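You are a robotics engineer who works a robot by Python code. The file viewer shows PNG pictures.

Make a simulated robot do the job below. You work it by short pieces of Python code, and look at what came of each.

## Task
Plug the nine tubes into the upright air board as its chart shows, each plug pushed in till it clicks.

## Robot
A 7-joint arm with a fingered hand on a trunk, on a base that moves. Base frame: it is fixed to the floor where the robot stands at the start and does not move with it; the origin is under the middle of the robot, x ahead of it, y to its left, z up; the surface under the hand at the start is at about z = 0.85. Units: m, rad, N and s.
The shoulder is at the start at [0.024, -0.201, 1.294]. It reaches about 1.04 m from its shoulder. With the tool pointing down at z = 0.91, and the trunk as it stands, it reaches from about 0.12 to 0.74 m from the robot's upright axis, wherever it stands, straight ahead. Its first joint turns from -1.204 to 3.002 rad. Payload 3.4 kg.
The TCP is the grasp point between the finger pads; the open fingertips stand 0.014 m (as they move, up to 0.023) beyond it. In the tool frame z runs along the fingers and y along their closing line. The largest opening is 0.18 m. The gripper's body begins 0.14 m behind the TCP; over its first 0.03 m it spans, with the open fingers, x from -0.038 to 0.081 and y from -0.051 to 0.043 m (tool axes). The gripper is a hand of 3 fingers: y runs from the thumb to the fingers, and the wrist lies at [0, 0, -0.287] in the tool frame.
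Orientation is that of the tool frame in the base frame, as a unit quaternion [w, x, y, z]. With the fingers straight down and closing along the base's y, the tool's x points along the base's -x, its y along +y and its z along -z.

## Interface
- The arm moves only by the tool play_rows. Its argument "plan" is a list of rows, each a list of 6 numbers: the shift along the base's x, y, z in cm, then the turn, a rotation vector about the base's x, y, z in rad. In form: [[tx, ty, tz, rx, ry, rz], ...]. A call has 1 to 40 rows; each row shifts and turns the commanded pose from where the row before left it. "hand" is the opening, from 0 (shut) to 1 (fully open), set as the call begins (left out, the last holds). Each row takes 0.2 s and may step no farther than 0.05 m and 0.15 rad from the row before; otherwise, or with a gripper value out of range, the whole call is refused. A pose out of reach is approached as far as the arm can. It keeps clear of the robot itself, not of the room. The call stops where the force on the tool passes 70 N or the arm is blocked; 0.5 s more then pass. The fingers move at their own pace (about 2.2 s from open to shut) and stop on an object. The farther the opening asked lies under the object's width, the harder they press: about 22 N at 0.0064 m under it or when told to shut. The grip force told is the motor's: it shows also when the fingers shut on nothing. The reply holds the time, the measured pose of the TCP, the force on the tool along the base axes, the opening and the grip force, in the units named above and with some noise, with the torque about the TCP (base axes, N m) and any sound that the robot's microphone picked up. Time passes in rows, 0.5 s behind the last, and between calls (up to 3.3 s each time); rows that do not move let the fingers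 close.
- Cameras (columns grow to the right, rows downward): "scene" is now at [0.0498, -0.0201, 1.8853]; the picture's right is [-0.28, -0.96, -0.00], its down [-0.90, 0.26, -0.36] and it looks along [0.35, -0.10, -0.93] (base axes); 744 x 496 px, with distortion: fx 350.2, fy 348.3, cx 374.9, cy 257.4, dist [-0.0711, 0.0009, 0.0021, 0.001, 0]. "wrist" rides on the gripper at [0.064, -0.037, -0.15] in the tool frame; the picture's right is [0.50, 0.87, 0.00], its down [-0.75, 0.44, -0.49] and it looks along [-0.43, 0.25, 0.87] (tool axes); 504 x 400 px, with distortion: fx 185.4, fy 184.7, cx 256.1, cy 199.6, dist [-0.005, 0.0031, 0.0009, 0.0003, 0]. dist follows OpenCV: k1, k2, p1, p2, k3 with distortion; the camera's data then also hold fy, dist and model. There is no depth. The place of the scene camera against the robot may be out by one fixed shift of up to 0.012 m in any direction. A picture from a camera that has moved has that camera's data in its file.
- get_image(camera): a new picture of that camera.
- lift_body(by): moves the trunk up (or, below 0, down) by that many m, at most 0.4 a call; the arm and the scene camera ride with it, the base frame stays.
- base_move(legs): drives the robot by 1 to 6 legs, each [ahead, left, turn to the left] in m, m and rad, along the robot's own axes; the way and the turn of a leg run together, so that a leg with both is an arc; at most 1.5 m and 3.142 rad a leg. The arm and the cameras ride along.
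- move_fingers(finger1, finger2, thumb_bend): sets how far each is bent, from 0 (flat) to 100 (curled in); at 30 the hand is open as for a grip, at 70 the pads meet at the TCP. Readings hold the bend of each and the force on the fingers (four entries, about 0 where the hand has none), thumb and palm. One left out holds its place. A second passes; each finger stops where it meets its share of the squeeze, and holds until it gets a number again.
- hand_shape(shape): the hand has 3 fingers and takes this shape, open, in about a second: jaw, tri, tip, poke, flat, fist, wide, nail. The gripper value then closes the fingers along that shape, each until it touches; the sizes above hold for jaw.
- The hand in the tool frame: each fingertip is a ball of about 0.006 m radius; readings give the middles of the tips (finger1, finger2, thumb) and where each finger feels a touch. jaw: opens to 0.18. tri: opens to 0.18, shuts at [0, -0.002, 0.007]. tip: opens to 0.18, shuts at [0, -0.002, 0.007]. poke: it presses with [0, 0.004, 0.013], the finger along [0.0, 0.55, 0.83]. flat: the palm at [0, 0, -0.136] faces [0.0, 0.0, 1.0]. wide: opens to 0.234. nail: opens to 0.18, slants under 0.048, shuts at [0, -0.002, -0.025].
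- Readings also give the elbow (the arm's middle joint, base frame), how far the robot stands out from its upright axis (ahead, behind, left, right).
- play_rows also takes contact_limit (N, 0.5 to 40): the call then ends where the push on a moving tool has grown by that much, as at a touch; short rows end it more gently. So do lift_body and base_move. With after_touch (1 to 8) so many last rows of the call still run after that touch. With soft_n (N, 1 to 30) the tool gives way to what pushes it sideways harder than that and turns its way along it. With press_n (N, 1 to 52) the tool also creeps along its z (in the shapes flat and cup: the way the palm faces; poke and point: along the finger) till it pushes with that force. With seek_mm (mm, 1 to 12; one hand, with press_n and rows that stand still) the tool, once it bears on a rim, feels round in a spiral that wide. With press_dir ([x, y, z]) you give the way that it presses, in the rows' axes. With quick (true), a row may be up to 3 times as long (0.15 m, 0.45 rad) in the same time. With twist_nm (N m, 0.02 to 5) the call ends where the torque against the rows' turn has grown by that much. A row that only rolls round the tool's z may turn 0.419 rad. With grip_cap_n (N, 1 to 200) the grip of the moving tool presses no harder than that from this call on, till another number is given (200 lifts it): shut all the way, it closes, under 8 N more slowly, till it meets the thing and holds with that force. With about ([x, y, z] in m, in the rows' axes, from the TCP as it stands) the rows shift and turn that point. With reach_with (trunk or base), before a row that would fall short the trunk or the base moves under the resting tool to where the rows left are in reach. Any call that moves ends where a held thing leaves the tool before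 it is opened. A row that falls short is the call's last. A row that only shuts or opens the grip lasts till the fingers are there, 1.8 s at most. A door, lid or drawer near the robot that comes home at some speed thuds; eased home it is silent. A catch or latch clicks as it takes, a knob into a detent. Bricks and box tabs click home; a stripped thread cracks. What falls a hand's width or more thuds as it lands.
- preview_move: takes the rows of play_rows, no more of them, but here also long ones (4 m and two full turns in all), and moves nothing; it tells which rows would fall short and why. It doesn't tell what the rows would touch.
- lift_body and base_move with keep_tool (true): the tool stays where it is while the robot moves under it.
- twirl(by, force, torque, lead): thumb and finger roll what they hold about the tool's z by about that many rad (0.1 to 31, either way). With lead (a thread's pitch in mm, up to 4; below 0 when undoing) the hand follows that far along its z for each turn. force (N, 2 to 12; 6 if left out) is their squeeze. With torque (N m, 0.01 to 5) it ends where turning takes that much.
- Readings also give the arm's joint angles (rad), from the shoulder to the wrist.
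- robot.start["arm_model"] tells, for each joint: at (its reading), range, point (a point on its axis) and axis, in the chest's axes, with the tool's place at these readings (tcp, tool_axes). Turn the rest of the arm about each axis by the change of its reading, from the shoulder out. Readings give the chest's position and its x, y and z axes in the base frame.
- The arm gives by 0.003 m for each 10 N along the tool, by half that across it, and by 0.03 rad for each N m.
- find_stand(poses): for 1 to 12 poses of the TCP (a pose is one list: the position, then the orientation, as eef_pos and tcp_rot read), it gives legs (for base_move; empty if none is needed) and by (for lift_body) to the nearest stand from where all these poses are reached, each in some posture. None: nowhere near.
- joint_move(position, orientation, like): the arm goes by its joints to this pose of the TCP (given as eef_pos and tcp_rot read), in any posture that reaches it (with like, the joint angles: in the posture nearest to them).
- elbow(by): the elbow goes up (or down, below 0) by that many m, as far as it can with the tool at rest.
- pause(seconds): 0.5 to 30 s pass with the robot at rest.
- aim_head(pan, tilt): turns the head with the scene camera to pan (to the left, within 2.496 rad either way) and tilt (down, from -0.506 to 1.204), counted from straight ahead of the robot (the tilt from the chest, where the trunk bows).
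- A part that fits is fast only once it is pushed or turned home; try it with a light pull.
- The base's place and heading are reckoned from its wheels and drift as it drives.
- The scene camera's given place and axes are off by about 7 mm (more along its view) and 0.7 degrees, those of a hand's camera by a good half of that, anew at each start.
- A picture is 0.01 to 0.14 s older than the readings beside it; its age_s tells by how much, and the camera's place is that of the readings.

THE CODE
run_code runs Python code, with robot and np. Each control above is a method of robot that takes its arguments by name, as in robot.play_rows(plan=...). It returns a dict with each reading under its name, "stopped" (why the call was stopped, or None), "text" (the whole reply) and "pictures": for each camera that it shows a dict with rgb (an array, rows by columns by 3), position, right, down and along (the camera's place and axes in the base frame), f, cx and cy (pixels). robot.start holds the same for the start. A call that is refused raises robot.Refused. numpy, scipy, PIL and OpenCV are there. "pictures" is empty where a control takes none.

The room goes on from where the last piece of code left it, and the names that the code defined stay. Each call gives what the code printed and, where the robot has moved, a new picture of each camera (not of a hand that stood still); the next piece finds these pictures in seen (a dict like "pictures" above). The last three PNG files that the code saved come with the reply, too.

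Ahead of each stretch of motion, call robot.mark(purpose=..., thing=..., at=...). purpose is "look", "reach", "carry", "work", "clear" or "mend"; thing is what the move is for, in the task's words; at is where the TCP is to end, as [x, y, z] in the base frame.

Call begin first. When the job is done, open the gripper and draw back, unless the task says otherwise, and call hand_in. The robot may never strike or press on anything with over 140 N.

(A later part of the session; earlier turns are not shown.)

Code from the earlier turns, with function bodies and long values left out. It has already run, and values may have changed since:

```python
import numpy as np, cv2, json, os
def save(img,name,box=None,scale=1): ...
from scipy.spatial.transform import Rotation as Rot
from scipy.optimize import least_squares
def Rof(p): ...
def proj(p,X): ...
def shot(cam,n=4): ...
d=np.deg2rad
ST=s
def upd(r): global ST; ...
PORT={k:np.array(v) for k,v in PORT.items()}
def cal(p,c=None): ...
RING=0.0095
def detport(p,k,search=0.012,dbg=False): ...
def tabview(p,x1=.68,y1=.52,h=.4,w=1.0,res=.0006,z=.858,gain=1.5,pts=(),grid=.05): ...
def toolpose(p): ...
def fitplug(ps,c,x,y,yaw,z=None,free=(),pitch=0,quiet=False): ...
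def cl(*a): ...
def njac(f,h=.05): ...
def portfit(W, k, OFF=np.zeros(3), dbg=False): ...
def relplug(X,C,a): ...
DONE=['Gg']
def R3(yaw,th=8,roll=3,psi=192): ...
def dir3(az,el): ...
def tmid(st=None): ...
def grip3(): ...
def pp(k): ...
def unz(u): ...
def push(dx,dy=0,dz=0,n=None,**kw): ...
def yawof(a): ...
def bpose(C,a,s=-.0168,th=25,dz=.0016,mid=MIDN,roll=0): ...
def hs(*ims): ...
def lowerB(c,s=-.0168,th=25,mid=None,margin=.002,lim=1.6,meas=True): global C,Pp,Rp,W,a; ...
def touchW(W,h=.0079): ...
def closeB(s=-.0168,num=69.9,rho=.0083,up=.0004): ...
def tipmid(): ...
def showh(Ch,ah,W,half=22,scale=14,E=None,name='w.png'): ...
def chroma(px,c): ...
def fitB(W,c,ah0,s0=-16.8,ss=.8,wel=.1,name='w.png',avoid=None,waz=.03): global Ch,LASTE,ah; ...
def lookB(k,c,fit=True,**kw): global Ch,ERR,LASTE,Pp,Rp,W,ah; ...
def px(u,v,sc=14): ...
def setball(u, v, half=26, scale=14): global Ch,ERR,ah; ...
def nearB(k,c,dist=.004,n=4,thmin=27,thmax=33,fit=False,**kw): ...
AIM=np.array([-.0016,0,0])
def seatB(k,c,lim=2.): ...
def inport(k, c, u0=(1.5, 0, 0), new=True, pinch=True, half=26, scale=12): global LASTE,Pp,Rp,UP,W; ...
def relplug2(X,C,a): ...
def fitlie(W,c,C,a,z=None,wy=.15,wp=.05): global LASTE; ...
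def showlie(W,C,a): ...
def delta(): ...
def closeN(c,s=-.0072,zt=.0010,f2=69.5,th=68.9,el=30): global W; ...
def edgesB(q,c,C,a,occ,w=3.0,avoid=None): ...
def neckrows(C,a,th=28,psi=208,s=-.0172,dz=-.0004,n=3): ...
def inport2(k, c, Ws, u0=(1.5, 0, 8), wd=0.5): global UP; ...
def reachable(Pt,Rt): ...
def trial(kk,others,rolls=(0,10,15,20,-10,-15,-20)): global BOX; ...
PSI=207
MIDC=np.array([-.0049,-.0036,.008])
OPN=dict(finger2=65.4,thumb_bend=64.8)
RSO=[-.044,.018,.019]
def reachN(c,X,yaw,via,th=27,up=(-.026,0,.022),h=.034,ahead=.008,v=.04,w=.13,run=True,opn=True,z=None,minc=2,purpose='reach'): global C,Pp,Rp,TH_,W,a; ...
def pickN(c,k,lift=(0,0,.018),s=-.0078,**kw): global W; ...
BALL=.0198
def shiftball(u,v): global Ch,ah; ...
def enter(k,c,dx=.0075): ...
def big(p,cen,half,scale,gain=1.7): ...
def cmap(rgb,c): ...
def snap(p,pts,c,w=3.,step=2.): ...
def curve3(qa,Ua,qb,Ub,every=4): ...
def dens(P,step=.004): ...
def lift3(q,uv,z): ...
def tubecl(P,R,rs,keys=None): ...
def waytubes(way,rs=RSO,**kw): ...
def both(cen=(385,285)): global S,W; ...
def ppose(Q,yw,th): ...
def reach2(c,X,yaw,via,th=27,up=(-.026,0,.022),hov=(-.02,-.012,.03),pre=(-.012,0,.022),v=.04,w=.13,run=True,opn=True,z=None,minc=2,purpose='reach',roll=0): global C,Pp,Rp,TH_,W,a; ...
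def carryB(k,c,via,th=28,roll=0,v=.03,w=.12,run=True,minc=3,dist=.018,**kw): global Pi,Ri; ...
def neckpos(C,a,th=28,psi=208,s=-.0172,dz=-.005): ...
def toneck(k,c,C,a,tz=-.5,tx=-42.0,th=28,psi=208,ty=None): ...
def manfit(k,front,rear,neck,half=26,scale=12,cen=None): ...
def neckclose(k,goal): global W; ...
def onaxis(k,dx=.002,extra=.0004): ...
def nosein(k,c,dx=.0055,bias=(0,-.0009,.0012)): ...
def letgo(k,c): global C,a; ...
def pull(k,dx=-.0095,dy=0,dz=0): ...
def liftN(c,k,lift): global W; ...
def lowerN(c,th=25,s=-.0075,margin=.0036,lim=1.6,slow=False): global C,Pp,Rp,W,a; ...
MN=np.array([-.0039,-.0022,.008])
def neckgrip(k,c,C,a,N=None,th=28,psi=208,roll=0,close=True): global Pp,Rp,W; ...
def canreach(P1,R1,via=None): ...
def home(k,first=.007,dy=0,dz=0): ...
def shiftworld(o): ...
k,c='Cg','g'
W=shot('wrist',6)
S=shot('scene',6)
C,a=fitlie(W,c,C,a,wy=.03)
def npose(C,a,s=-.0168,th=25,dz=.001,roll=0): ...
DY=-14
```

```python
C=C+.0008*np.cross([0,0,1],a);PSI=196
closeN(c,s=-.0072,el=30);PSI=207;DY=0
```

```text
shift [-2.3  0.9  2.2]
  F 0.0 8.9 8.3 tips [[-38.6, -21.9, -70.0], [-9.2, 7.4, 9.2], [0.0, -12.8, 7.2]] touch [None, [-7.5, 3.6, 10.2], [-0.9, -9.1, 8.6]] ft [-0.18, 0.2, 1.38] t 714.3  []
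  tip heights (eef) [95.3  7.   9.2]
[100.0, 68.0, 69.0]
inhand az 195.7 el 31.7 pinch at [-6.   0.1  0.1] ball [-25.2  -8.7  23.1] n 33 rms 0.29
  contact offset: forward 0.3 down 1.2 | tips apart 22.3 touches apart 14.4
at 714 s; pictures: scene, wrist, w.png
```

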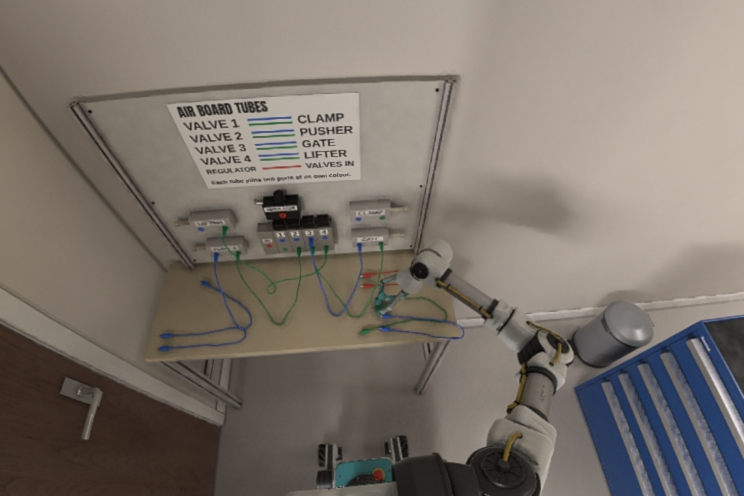

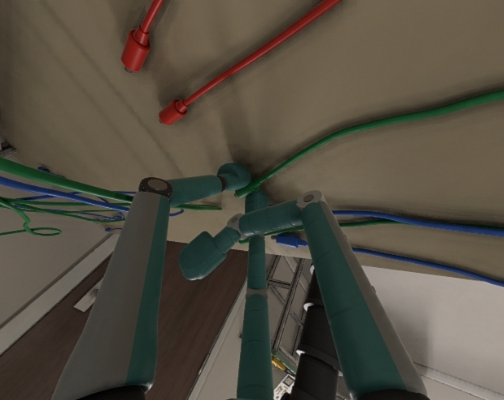

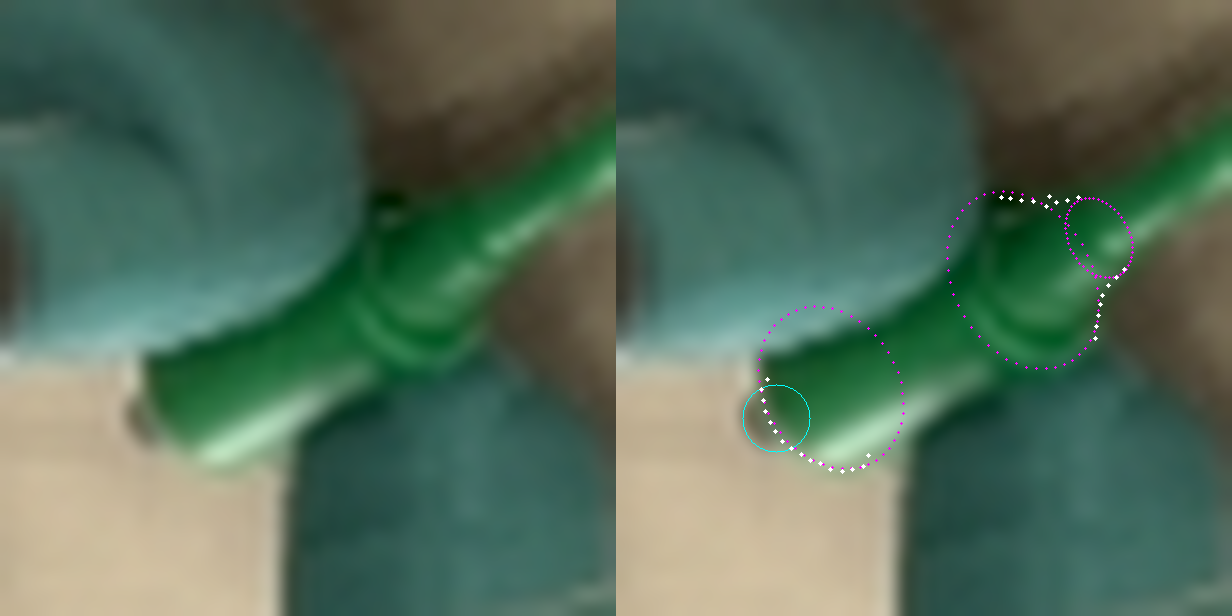

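```python
liftN(c,k,(-.002,-.008,.018))
via=[((.415,-.272,.94),.25),((.45,-.275,1.05),.65)]
if tmid() is not None: carryB(k,c,via,th=29.5,roll=0,s0=-6.5,ss=.4,wel=.06,dist=.014,run=False)
```

```text
F 0.1 8.8 8.5 tips [[-38.6, -21.9, -70.0], [-8.8, 7.1, 8.0], [0.2, -10.0, 7.8]] touch [None, [-6.8, 3.2, 9.0], [-1.2, -7.6, 8.6]] ft [0.0, 0.4, -0.6] t 715.4  []
inhand az 193.3 el 33.8 pinch at [-5.7  0.4  0.3] ball [-24.4  -7.4  23.2] n 32 rms 0.19
  contact offset: forward 0.4 down 0.8 | tips apart 19.3 touches apart 12.2
  way: 19 rows, least clearance C 30.9 #21 at row 18 | every row is in reach
  tubes {'G1r': (21.0, 54, 0)}
at hole C 15.9 #21 home C 5.9 #21 sight [ 0.78  0.23 -0.57]
NOT RUN
at 715 s; pictures: scene, wrist, w.png
```

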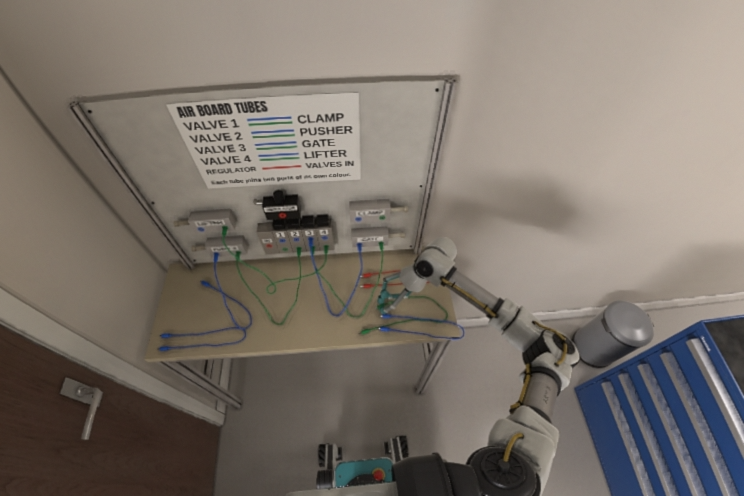

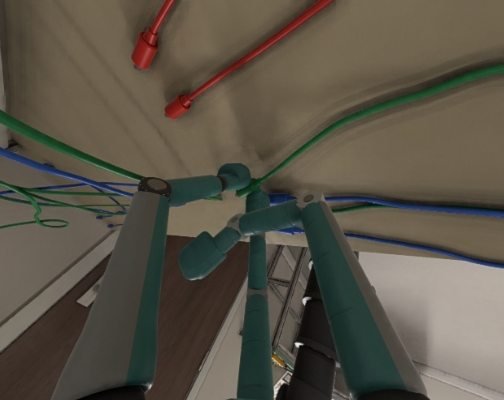

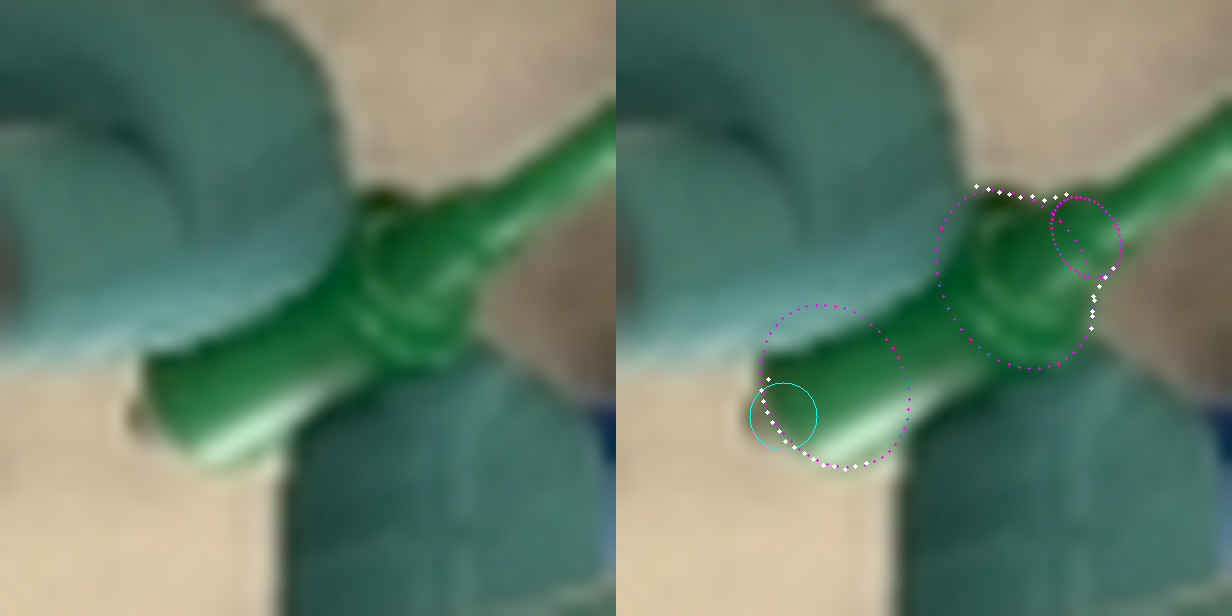

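```python
carryB(k,c,via,th=31,roll=0,s0=-6,ss=.4,wel=.06,dist=.014)
```

```text
way: 19 rows, least clearance C 31.2 #21 at row 18 | every row is in reach
  tubes {'G1r': (21.0, 54, 0)}
at hole C 16.0 #21 home C 6.0 #21 sight [ 0.8   0.23 -0.55]
  F 0.1 8.5 8.3 tips [[-38.6, -21.9, -70.0], [-8.8, 7.1, 8.0], [0.2, -10.0, 7.8]] touch [None, [-6.6, 4.9, 8.7], [-1.1, -7.5, 7.7]] ft [-0.5, -0.7, -1.4] t 719.8  []
[1.23, 0.531, -1.019, 1.876, 0.848, -1.77, -0.75]
no ports seen
inhand az 185.8 el 31.8 pinch at [-5.9  0.6  0.2] ball [-25.4  -4.1  21.9] n 17 rms 0.23
ball-port [-13.6  -1.7   6.7] plug yaw 6.3 pitch -1.0
at 720 s; pictures: scene, wrist, w.png
```

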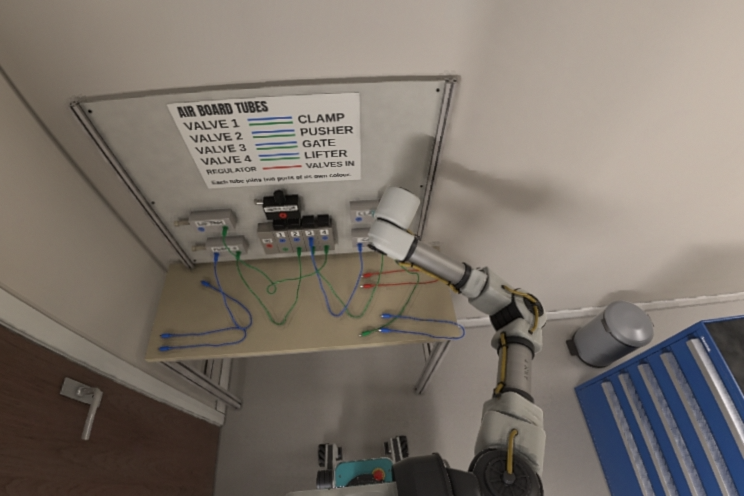

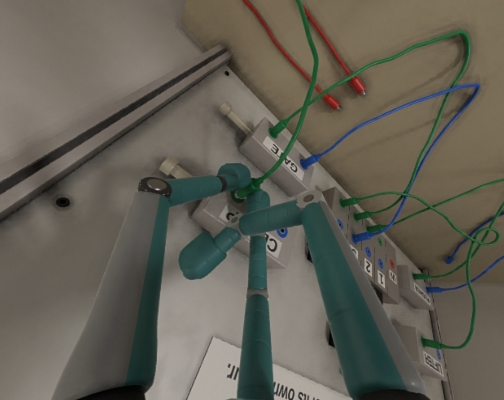

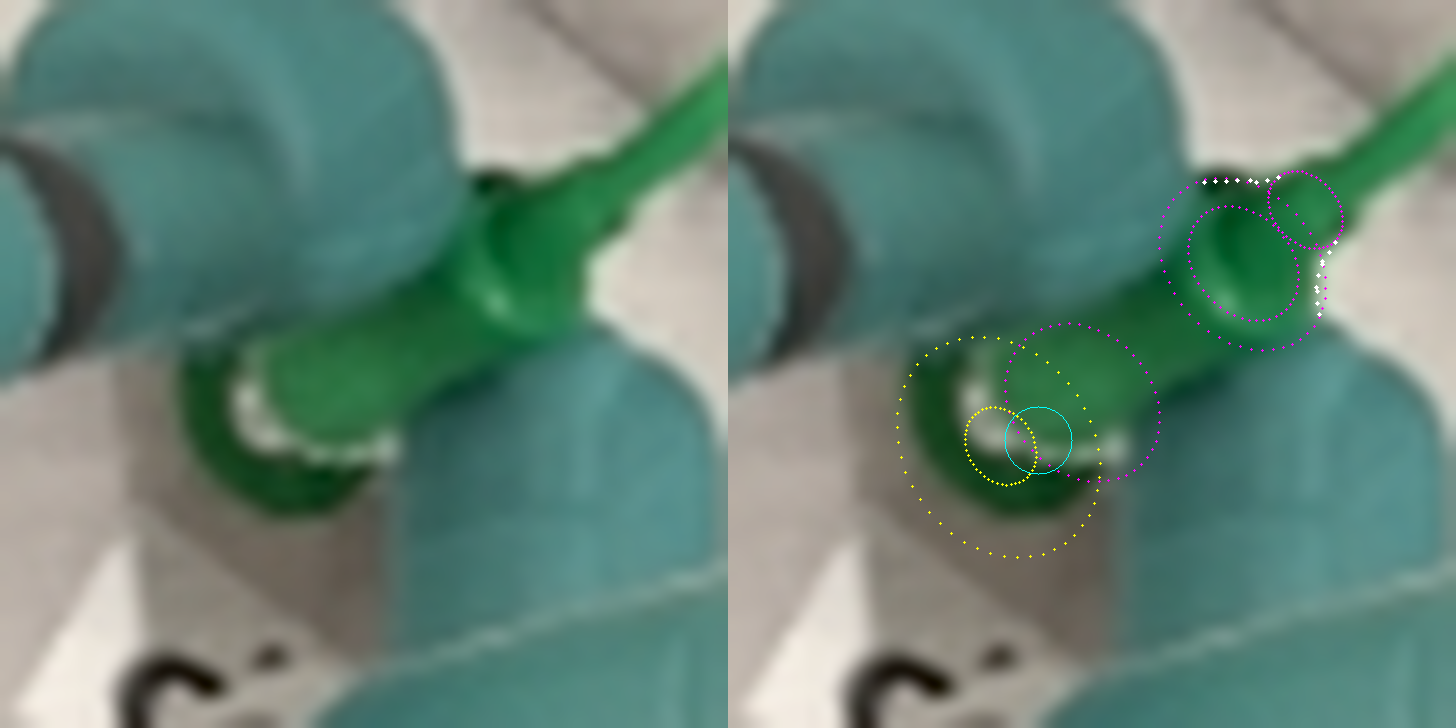

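```python
print(RING,AIM,BALL)
q=cal(W)
for j in PORT:
    print(j,proj(q,PORT[j]).round(1),detport(q,j,.008))
save(big(W,(290,215),(80,60),7),'w.png')
```

```text
0.0095 [-0.0016  0.      0.    ] 0.0198
Lb [436.5 354.2] None
Lg [420.9 342. ] (array([422.3494, 341.4977]), array([0.5921, 0.2222, 1.1016]), np.float64(0.009527616424421502), np.float64(0.00049856103023845))
Pb [425.4 290.4] (array([426.3343, 289.8504]), array([0.5923, 0.2935, 0.9709]), np.float64(0.009492526875463163), np.float64(0.00044361224993531097))
Pg [412.1 276.9] (array([413.1163, 276.0904]), array([0.5921, 0.2216, 0.9699]), np.float64(0.00935197855550479), np.float64(0.0005190399951400206))
Cb [281.  231.9] None
Cg [237.  197.4] None
Gb [302.5 166.1] (array([303.421 , 164.0365]), array([ 0.591 , -0.1815,  0.9686]), np.float64(0.00959193798444174), np.float64(0.0004334486118765507))
Gg [271.9 135.3] (array([272.4682, 132.6451]), array([ 0.5908, -0.2552,  0.9687]), np.float64(0.009345798593690429), np.float64(0.0002825410617868025))
Rr [372.5 330.5] None
Ir [390.3 264.6] (array([391.4726, 263.4589]), array([0.5918, 0.114 , 0.9935]), np.float64(0.010330902297000566), np.float64(0.0005541213500256469))
1b [379.  264.4] (array([380.1953, 263.1472]), array([0.5916, 0.0661, 1.0177]), np.float64(0.010311368059455879), np.float64(0.00043064446086790053))
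1g [378.4 243.1] (array([379.51  , 241.5825]), array([0.5916, 0.0662, 0.969 ]), np.float64(0.01014587305745309), np.float64(0.0005457252402062171))
2b [366.5 252.7] (array([367.6895, 251.3615]), array([0.5915, 0.0203, 1.0178]), np.float64(0.010250506596682555), np.float64(0.0005593950841843197))
2g [366.8 231.2] None
3b [352.9 239.9] (array([354.1542, 238.6744]), array([ 0.5914, -0.0252,  1.0181]), np.float64(0.009554963839910077), np.float64(0.00043127572918072216))
3g [354.3 218.5] (array([355.5281, 217.0142]), array([ 0.5914, -0.0248,  0.9687]), np.float64(0.0095966839117847), np.float64(0.00048282206864714655))
4b [338.1 226. ] None
4g [340.7 204.8] (array([341.7936, 203.1725]), array([ 0.5912, -0.0709,  0.969 ]), np.float64(0.00946531276123464), np.float64(0.0003973665956055526))
origin 210 155 scale 7
at 720 s; pictures: w.png
```

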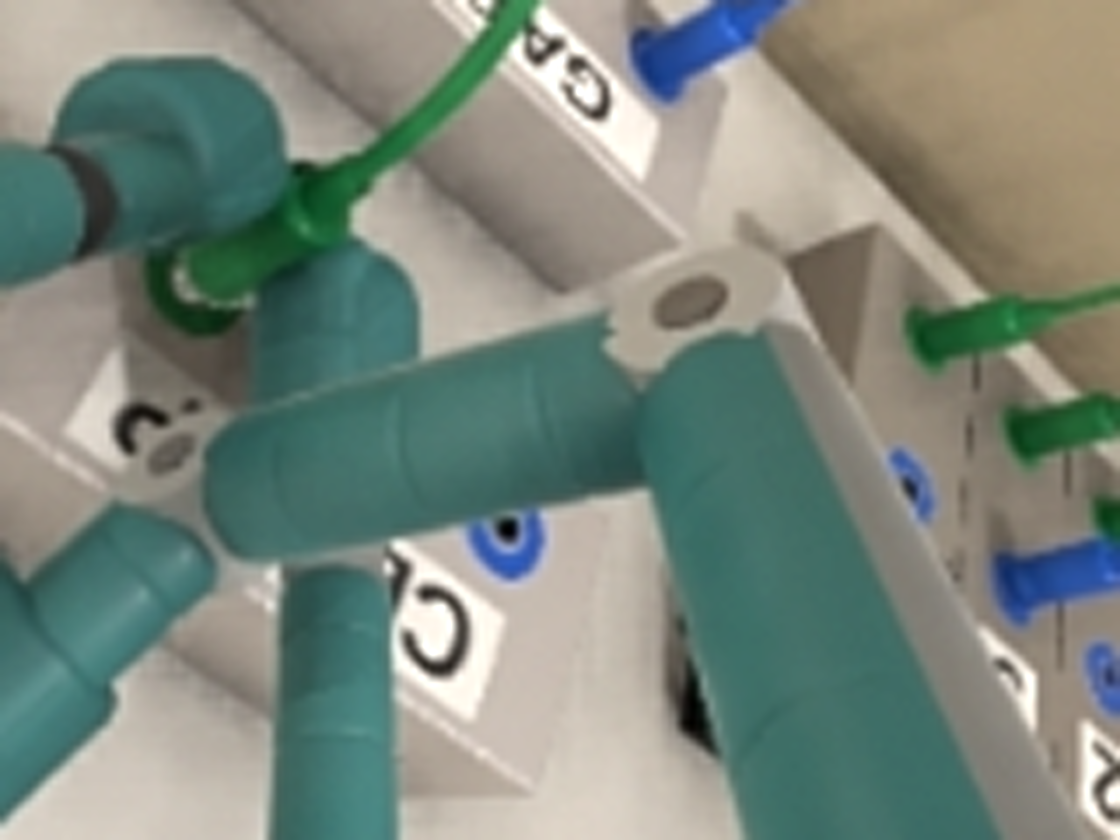

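```python
shiftworld([-.0025,-.0005,0])
def fixcam(W,k=None,skip=None,quiet=False):
    skip=DONE if skip is None else skip
    q=cal(W);ob=[];offs=[]
    for j in PORT:
        D=np.linalg.norm(PORT[j]-q['position'])
        if j==k or D>.40: continue
        t=detport(q,j,.008)
        if t is not None and t[3]<.00052:
            ob.append((PORT[j],t[0],(.35 if j in skip else 1.),j));offs.append((t[1]-PORT[j],ob[-1][2]/(np.linalg.norm(PORT[j]-PORT[k or j])+.02)**2))
    if k is not None:
        o=np.zeros(3) if not ob else np.average([x for x,_ in offs],0,[w_ for _,w_ in offs])
        for j in PORT:
            if j==k or (j not in skip and j not in [o_[3] for o_ in ob] and np.linalg.norm(PORT[j]-PORT[k])<.08):
                o2=portfit(W,j,o,not quiet)
                if o2 is not None and (not ob or np.linalg.norm(o2-o)<.0025): ob.append((PORT[j],proj(q,PORT[j]+o2),1.5 if j==k else .8,j))
    if not ob: print('no ports seen');return W
    X=np.array([o[0] for o in ob]);U=np.array([o[1] for o in ob]);w=np.array([o[2] for o in ob])
    if k is not None: w=w/(1+np.linalg.norm(X-PORT[k],axis=1)/.12)
    def mk(u):
        p=dict(W);p['position']=np.array(W['position'])+u[:3]/1e3;M=Rof(W)@Rot.from_rotvec(d(u[3:])).as_matrix().T
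        p['right'],p['down'],p['along']=M;return p
    def f(u): return np.r_[((proj(cal(mk(u)),X)-U)*w[:,None]).ravel()/.25,u[:3]/2.,u[3:]/.35]
    o=least_squares(f,np.zeros(6),loss='soft_l1',jac=njac(f,.02))
    if not quiet: print('fixcam',[o_[3] for o_ in ob],o.x.round(2),'res px %.2f'%np.sqrt(np.mean((proj(cal(mk(o.x)),X)-U)**2)))
    return mk(o.x)
ah=dir3(193,33);lookB(k,c,s0=-6,ss=.4,wel=.1,waz=.1)
```

```text
portfit n 38 r 9.29 rms 0.13
portfit n 28 r 9.30 rms 0.11
fixcam ['Gb', 'Gg', '3b', '4g', 'Cb', 'Cg'] [ 0.11  1.11  0.87  0.08 -0.11  0.05] res px 0.20
inhand az 187.2 el 30.6 pinch at [-6.   0.8  0.1] ball [-25.7  -4.8  21.4] n 15 rms 0.17
ball-port [-10.7  -0.4   8.5] plug yaw 5.2 pitch 0.4
at 720 s; pictures: w.png
```

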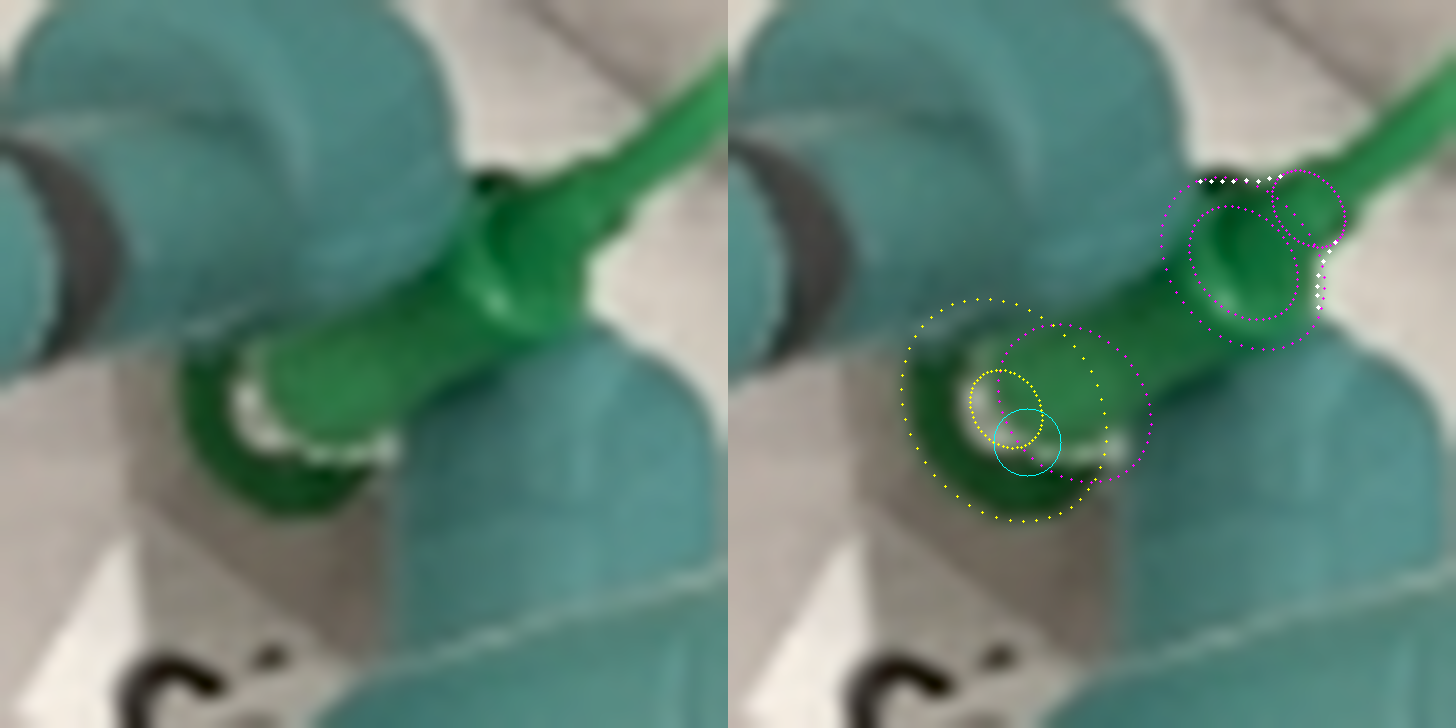

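```python
setball(274,399);nearB(k,c,thmin=27,thmax=33,n=3);pp(k)
```

```text
setball: shift [ 1.6 -3.1  1.4] ball-port [-10.7  -3.8   6.9] yaw -2.4 pitch -3.2
move [ 5.6  1.3 -5.9] tilt 33.0 clear 5 mm in C 12.8 #21
  F 0.0 8.5 8.3 tips [[-38.6, -21.9, -70.0], [-8.8, 7.1, 8.0], [0.2, -10.0, 7.8]] touch [None, [-5.9, 3.5, 9.2], [-1.7, -7.1, 7.9]] ft [-0.6, -1.0, -0.1] t 721.3  []
portfit n 40 r 9.26 rms 0.11
portfit n 32 r 9.34 rms 0.20
fixcam ['Gb', 'Gg', '3b', '4g', 'Cb', 'Cg'] [ 0.74  2.1   0.55  0.11 -0.14  0.01] res px 0.21
ball-port [-6.2 -1.1  1.9] plug yaw 0.1 pitch -1.3
  port - pinch [31.7  0.9 -2.3] tilt 33.0
at 721 s; pictures: scene, wrist, w.png
```

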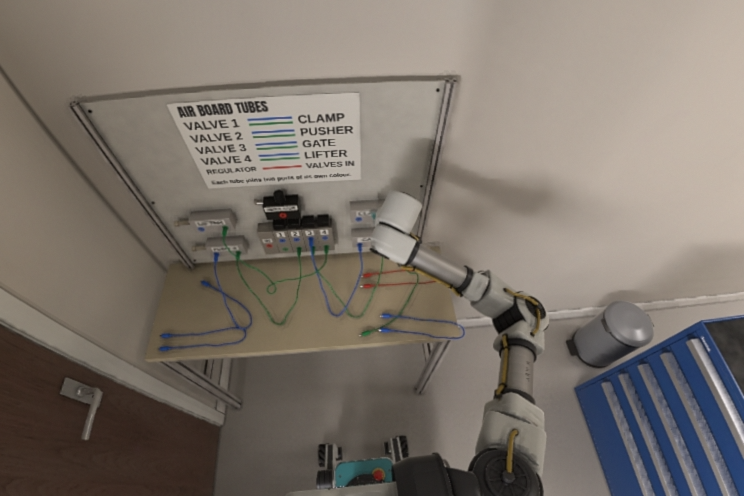

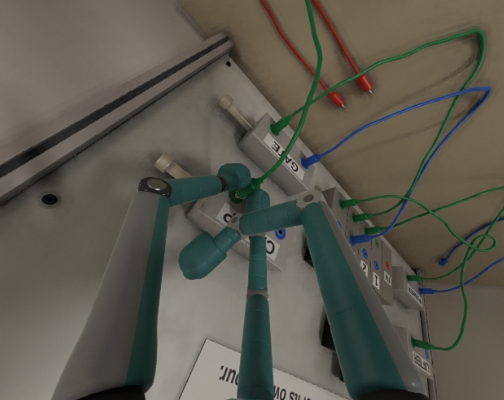

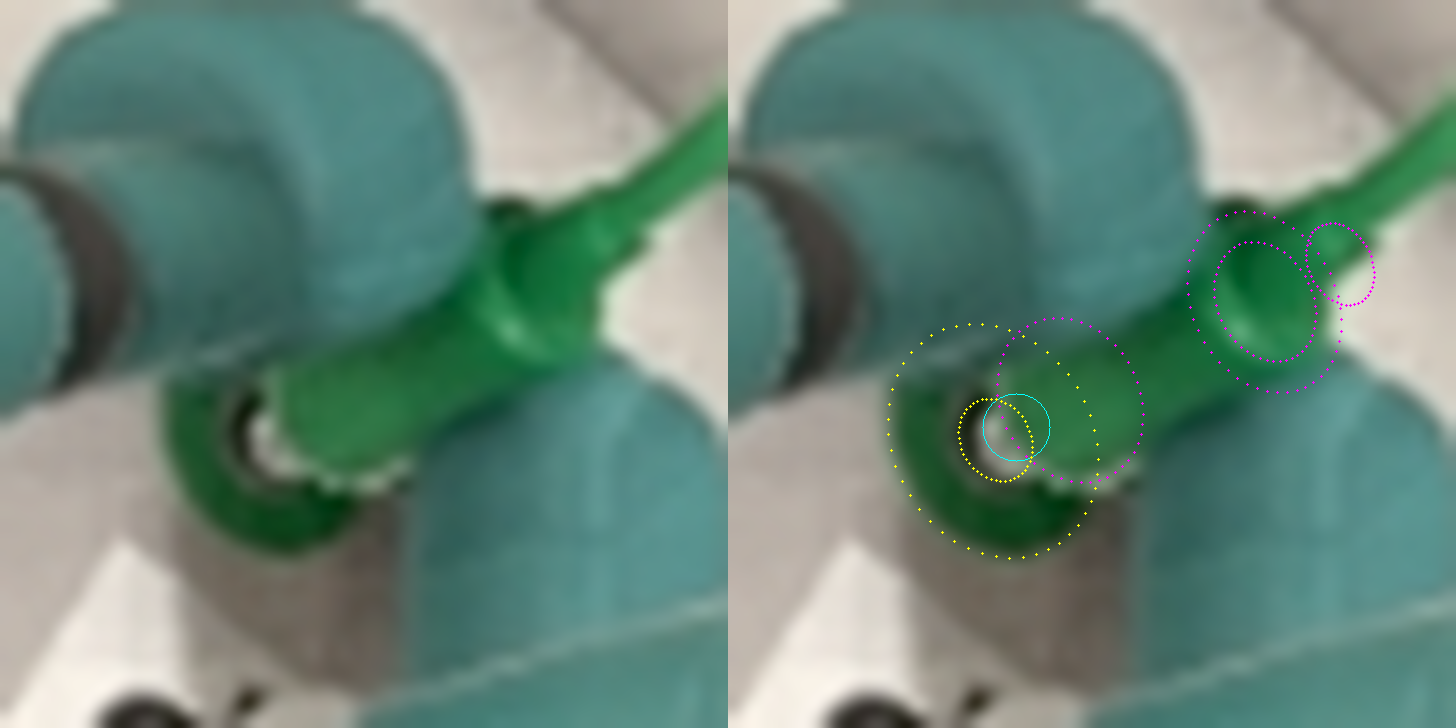

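```python
setball(286,429);nosein(k,c,dx=.0058,bias=(0,-.0007,.0014))
```

```text
setball: shift [-0.2 -0.1 -0.1] ball-port [-6.  -1.1  2.1] yaw 0.1 pitch -0.9
  nose in [ 4.4  1.1 -2.1]
  F 0.0 8.5 9.4 tips [[-38.6, -21.9, -70.0], [-4.4, 8.0, 7.0], [0.2, -10.0, 7.8]] touch [None, [-4.1, 4.7, 8.3], [-0.5, -7.9, 8.6]] ft [-4.04, -1.16, -0.6] t 722.9  []
  contact offset: forward 0.9 down 0.7 | tips apart 18.6 touches apart 13.1
in port: dep -0.6 yaw 6.9 pitch -1.9 n 18 tips rel [[-4.7, 10.5, 1.5], [-6.0, -8.1, 0.6]] pinch [-4.5, 0.6, 0.4]
  port - pinch [24.4  2.3 -1.2] tilt 32.7
at 723 s; pictures: scene, wrist, w.png
```

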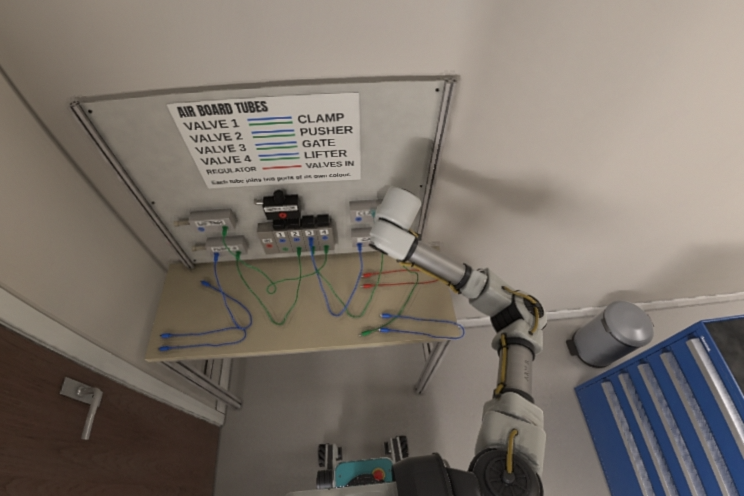

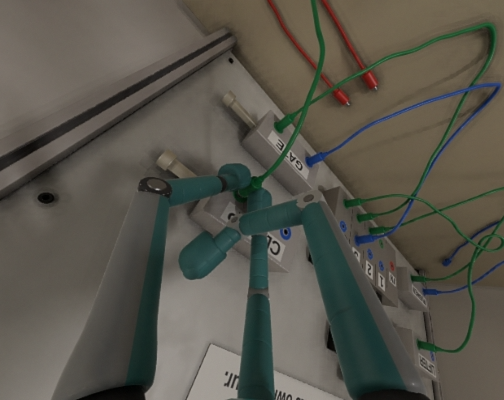

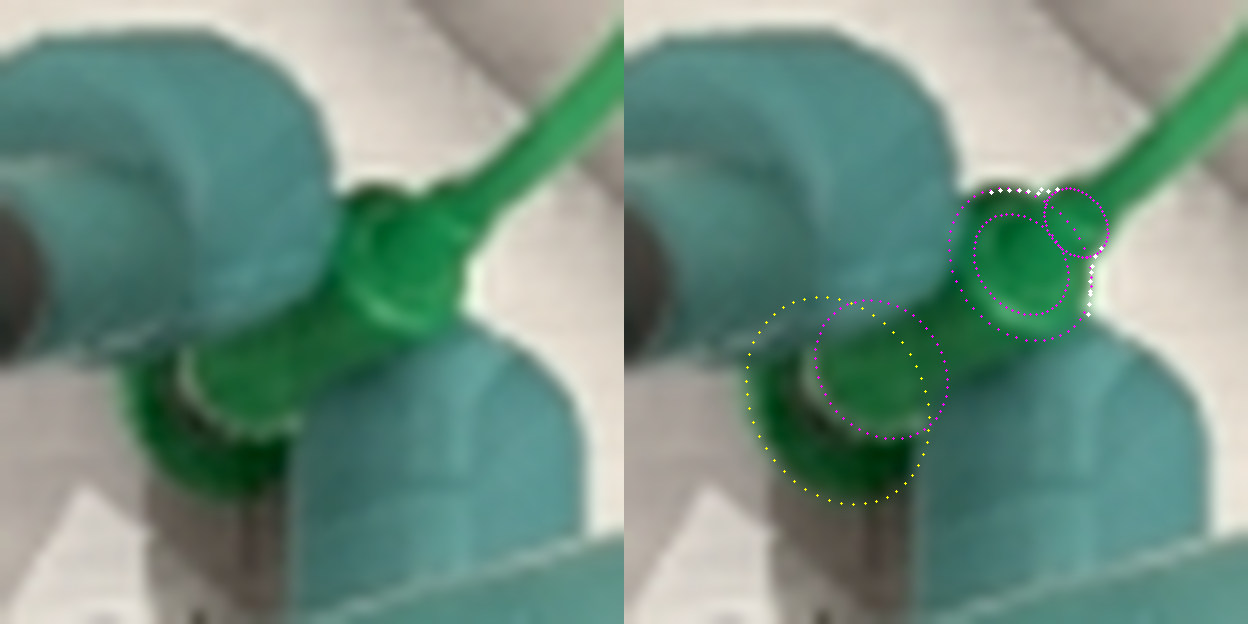

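```python
push(.003,.0014,-.0003);r=inport(k,c,(1.2,0,0),wd=.3);pp(k)
```

```text
F 0.0 8.5 10.3 tips [[-38.6, -21.9, -70.0], [-3.5, 7.9, 7.1], [0.2, -10.0, 7.8]] touch [None, [-2.8, 3.5, 8.5], [-0.4, -7.7, 8.8]] ft [-6.03, -1.89, -0.12] t 723.8  []
in port: dep 0.8 yaw 5.0 pitch -3.0 n 20 tips rel [[-3.8, 10.5, 1.2], [-3.8, -7.8, 0.9]] pinch [-3.0, 0.3, 0.2]
  port - pinch [21.6  1.7 -1.4] tilt 32.7
at 724 s; pictures: scene, wrist, w.png
```

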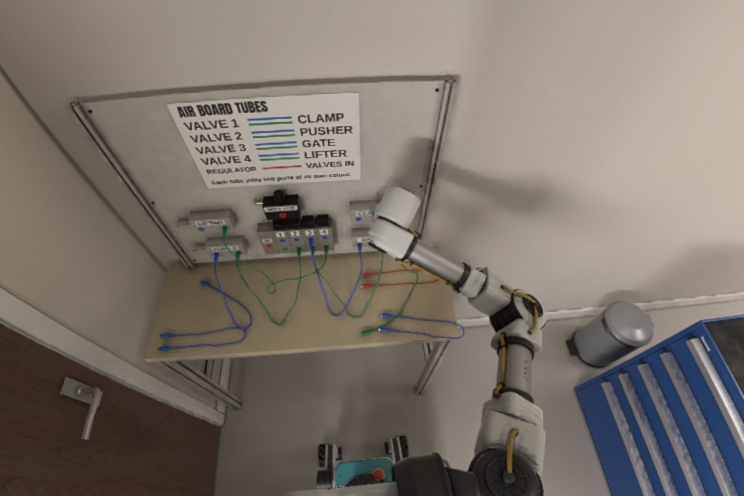

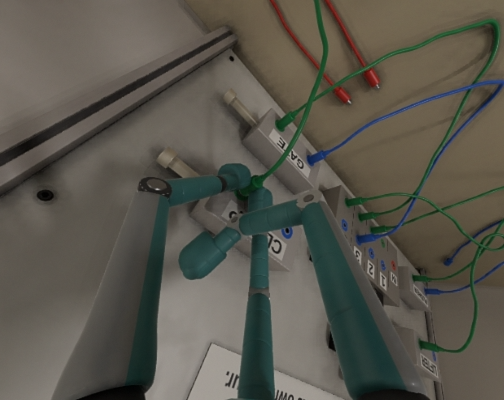

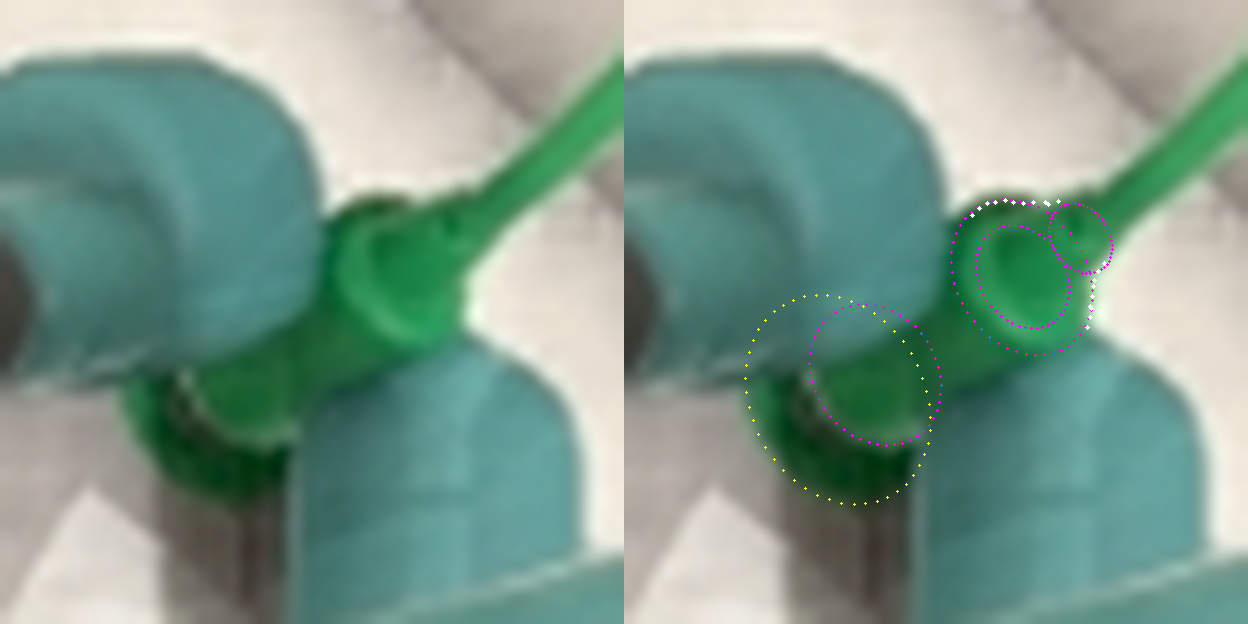

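```python
push(.001,.0008,-.0055,n=3);r=inport(k,c,(1.6,3,6),wd=.3);pp(k)
```

```text
F 0.1 5.7 6.9 tips [[-38.6, -21.9, -70.0], [-15.1, 3.2, 8.5], [-0.5, -12.0, 6.9]] touch [None, [-13.2, 0.4, 10.9], [-1.0, -8.0, 7.7]] ft [-3.91, -1.41, 1.6] t 725.2  []
in port: dep 2.2 yaw -1.5 pitch 5.1 n 37 tips rel [[8.2, 10.0, 5.0], [-0.7, -8.8, 1.3]] pinch [3.7, 1.1, 1.4]
  port - pinch [13.6 -1.5  0. ] tilt 32.9
at 725 s; pictures: scene, wrist, w.png
```

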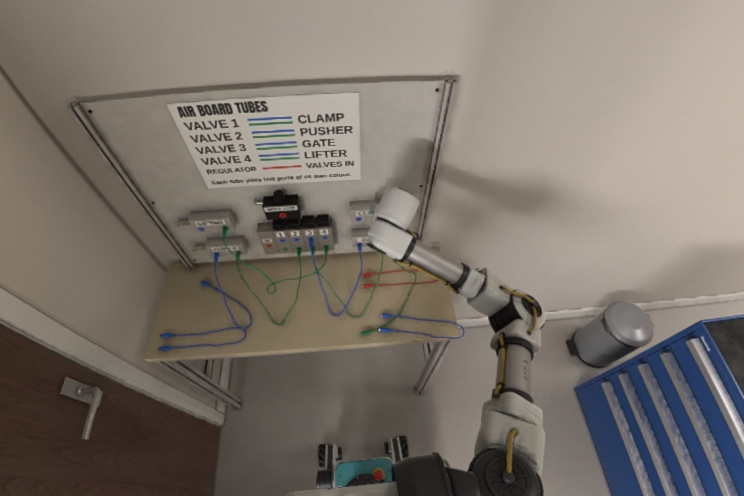

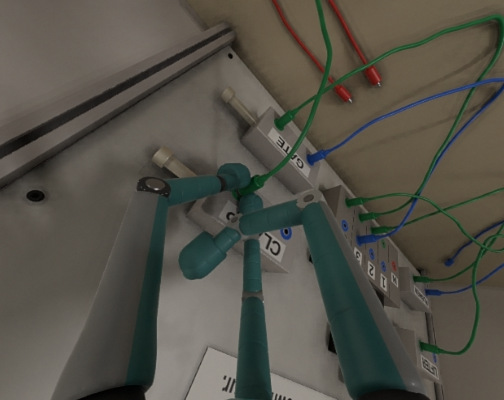

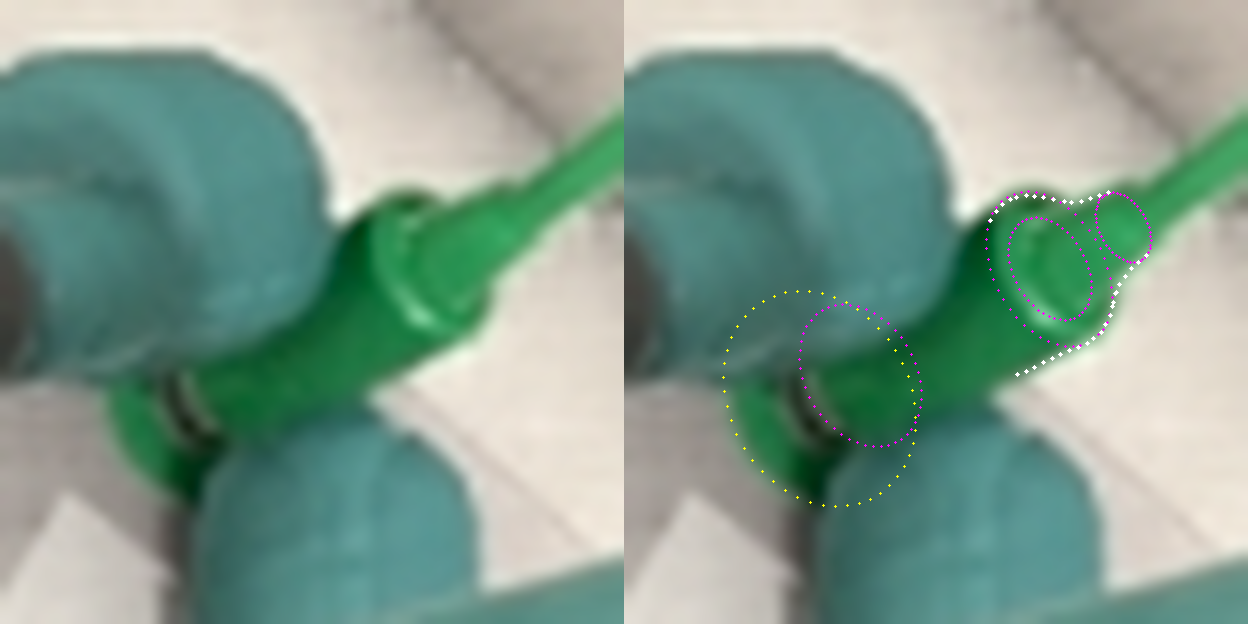

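```python
letgo(k,c)
```

```text
F 0.0 0.0 0.1 tips [[-38.6, -21.9, -70.0], [-14.1, 8.2, 7.6], [0.6, -15.5, 7.6]] touch [None, None, None] ft [-1.26, -0.45, 0.65] t 726.1  []
in port: dep 2.5 yaw 0.2 pitch 4.6 n 35 tips rel [[5.9, 14.9, 3.3], [-0.9, -11.8, -0.9]] 
tool-port [-25.    3.    2.2] neck [-41.8  -0.    2. ]
at 726 s; pictures: scene, wrist, w.png
```

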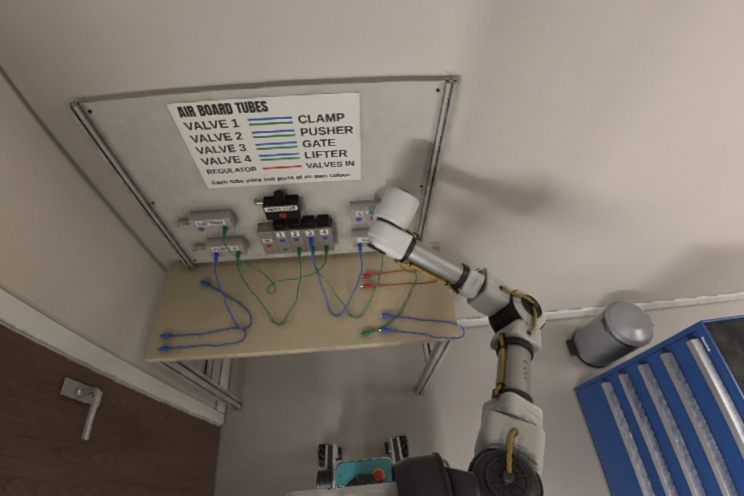

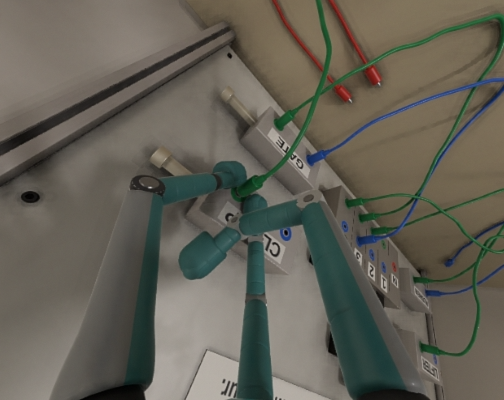

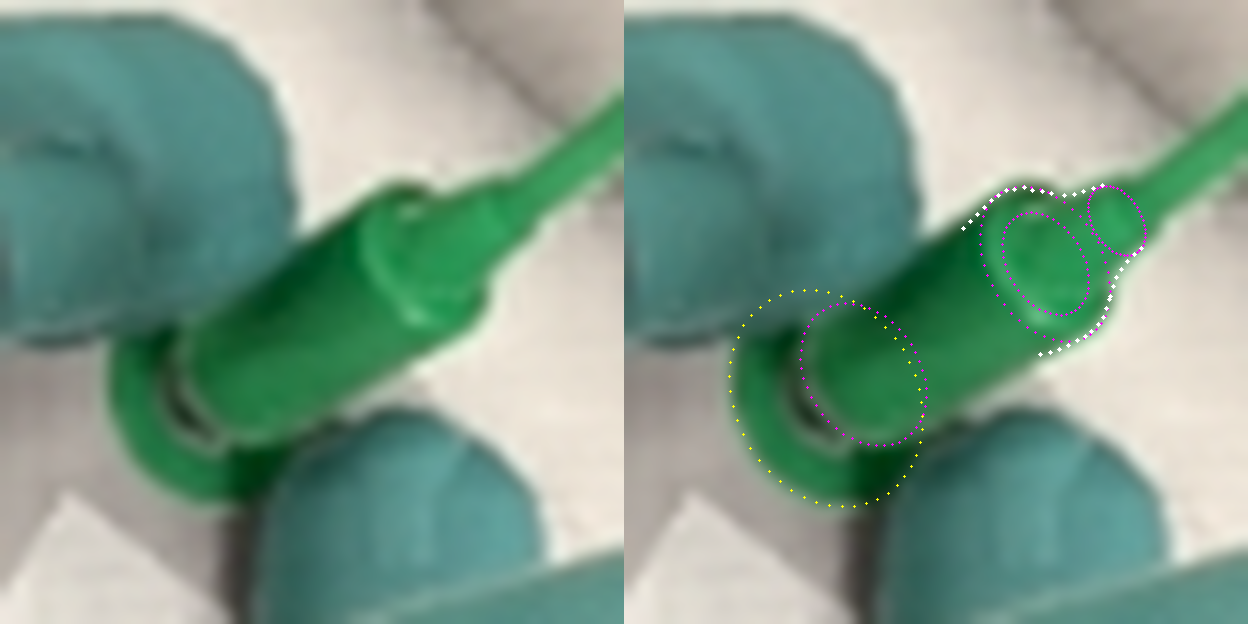

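```python
neckgrip(k,c,C,a,close=None);print(MN)
```

```text
neck [-34.1  -0.1  -2.9] goal [-34.1   0.2  -4.6] move [-17.4  -1.9  -2.1] [-7.4  4.6 10.2] C 23.7 #21
    tips [[-2.6, 14.7, 3.0], [-7.9, -12.5, -0.1]]
    tips [[-10.5, 14.4, 1.9], [-13.8, -13.2, 0.1]]
    tips [[-13.9, 14.3, 0.7], [-15.7, -13.6, -0.1]]
[-0.0039 -0.0022  0.008 ]
at 726 s; pictures: none, as the robot has not moved
```

```python
ok=neckgrip(k,c,C,a);print(ok)
if ok: v=onaxis(k)
```

```text
neck [-34.1  -0.1  -2.9] goal [-34.1   0.2  -4.6] move [-17.4  -1.9  -2.1] [-7.4  4.6 10.2] C 23.7 #21
    tips [[-2.6, 14.7, 3.0], [-7.9, -12.5, -0.1]]
    tips [[-10.5, 14.4, 1.9], [-13.8, -13.2, 0.1]]
    tips [[-13.9, 14.3, 0.7], [-15.7, -13.6, -0.1]]
  F 0.1 0.1 0.0 tips [[-38.6, -21.9, -70.0], [-14.1, 8.2, 7.6], [-0.3, -15.6, 6.9]] touch [None, None, None] ft [-0.1, -0.5, 0.1] t 727.6  []
  off [0.1 0.4 0.5]
  F 0.0 6.5 7.4 tips [[-38.6, -21.9, -70.0], [-6.3, 5.6, 9.4], [-0.3, -7.1, 7.6]] touch [None, [-5.5, 2.4, 7.9], [-2.5, -3.2, 7.2]] ft [0.63, -0.14, 0.46] t 728.6  []
  port - pinch [34.5 -1.1  5. ] tilt 28.4
tool-port [-41.4  -0.5  -0.2]
True
  F 0.0 7.4 8.6 tips [[-38.6, -21.9, -70.0], [-6.0, 6.8, 9.4], [0.4, -6.1, 7.6]] touch [None, [-5.1, 3.7, 7.5], [-2.5, -3.5, 7.2]] ft [-1.65, -0.43, -0.72] t 729.8  []
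  port - pinch [34.6 -0.5 -0.2] tilt 28.1
tool-port [-41.   -1.4   5.2]
at 730 s; pictures: scene, wrist, w.png
```

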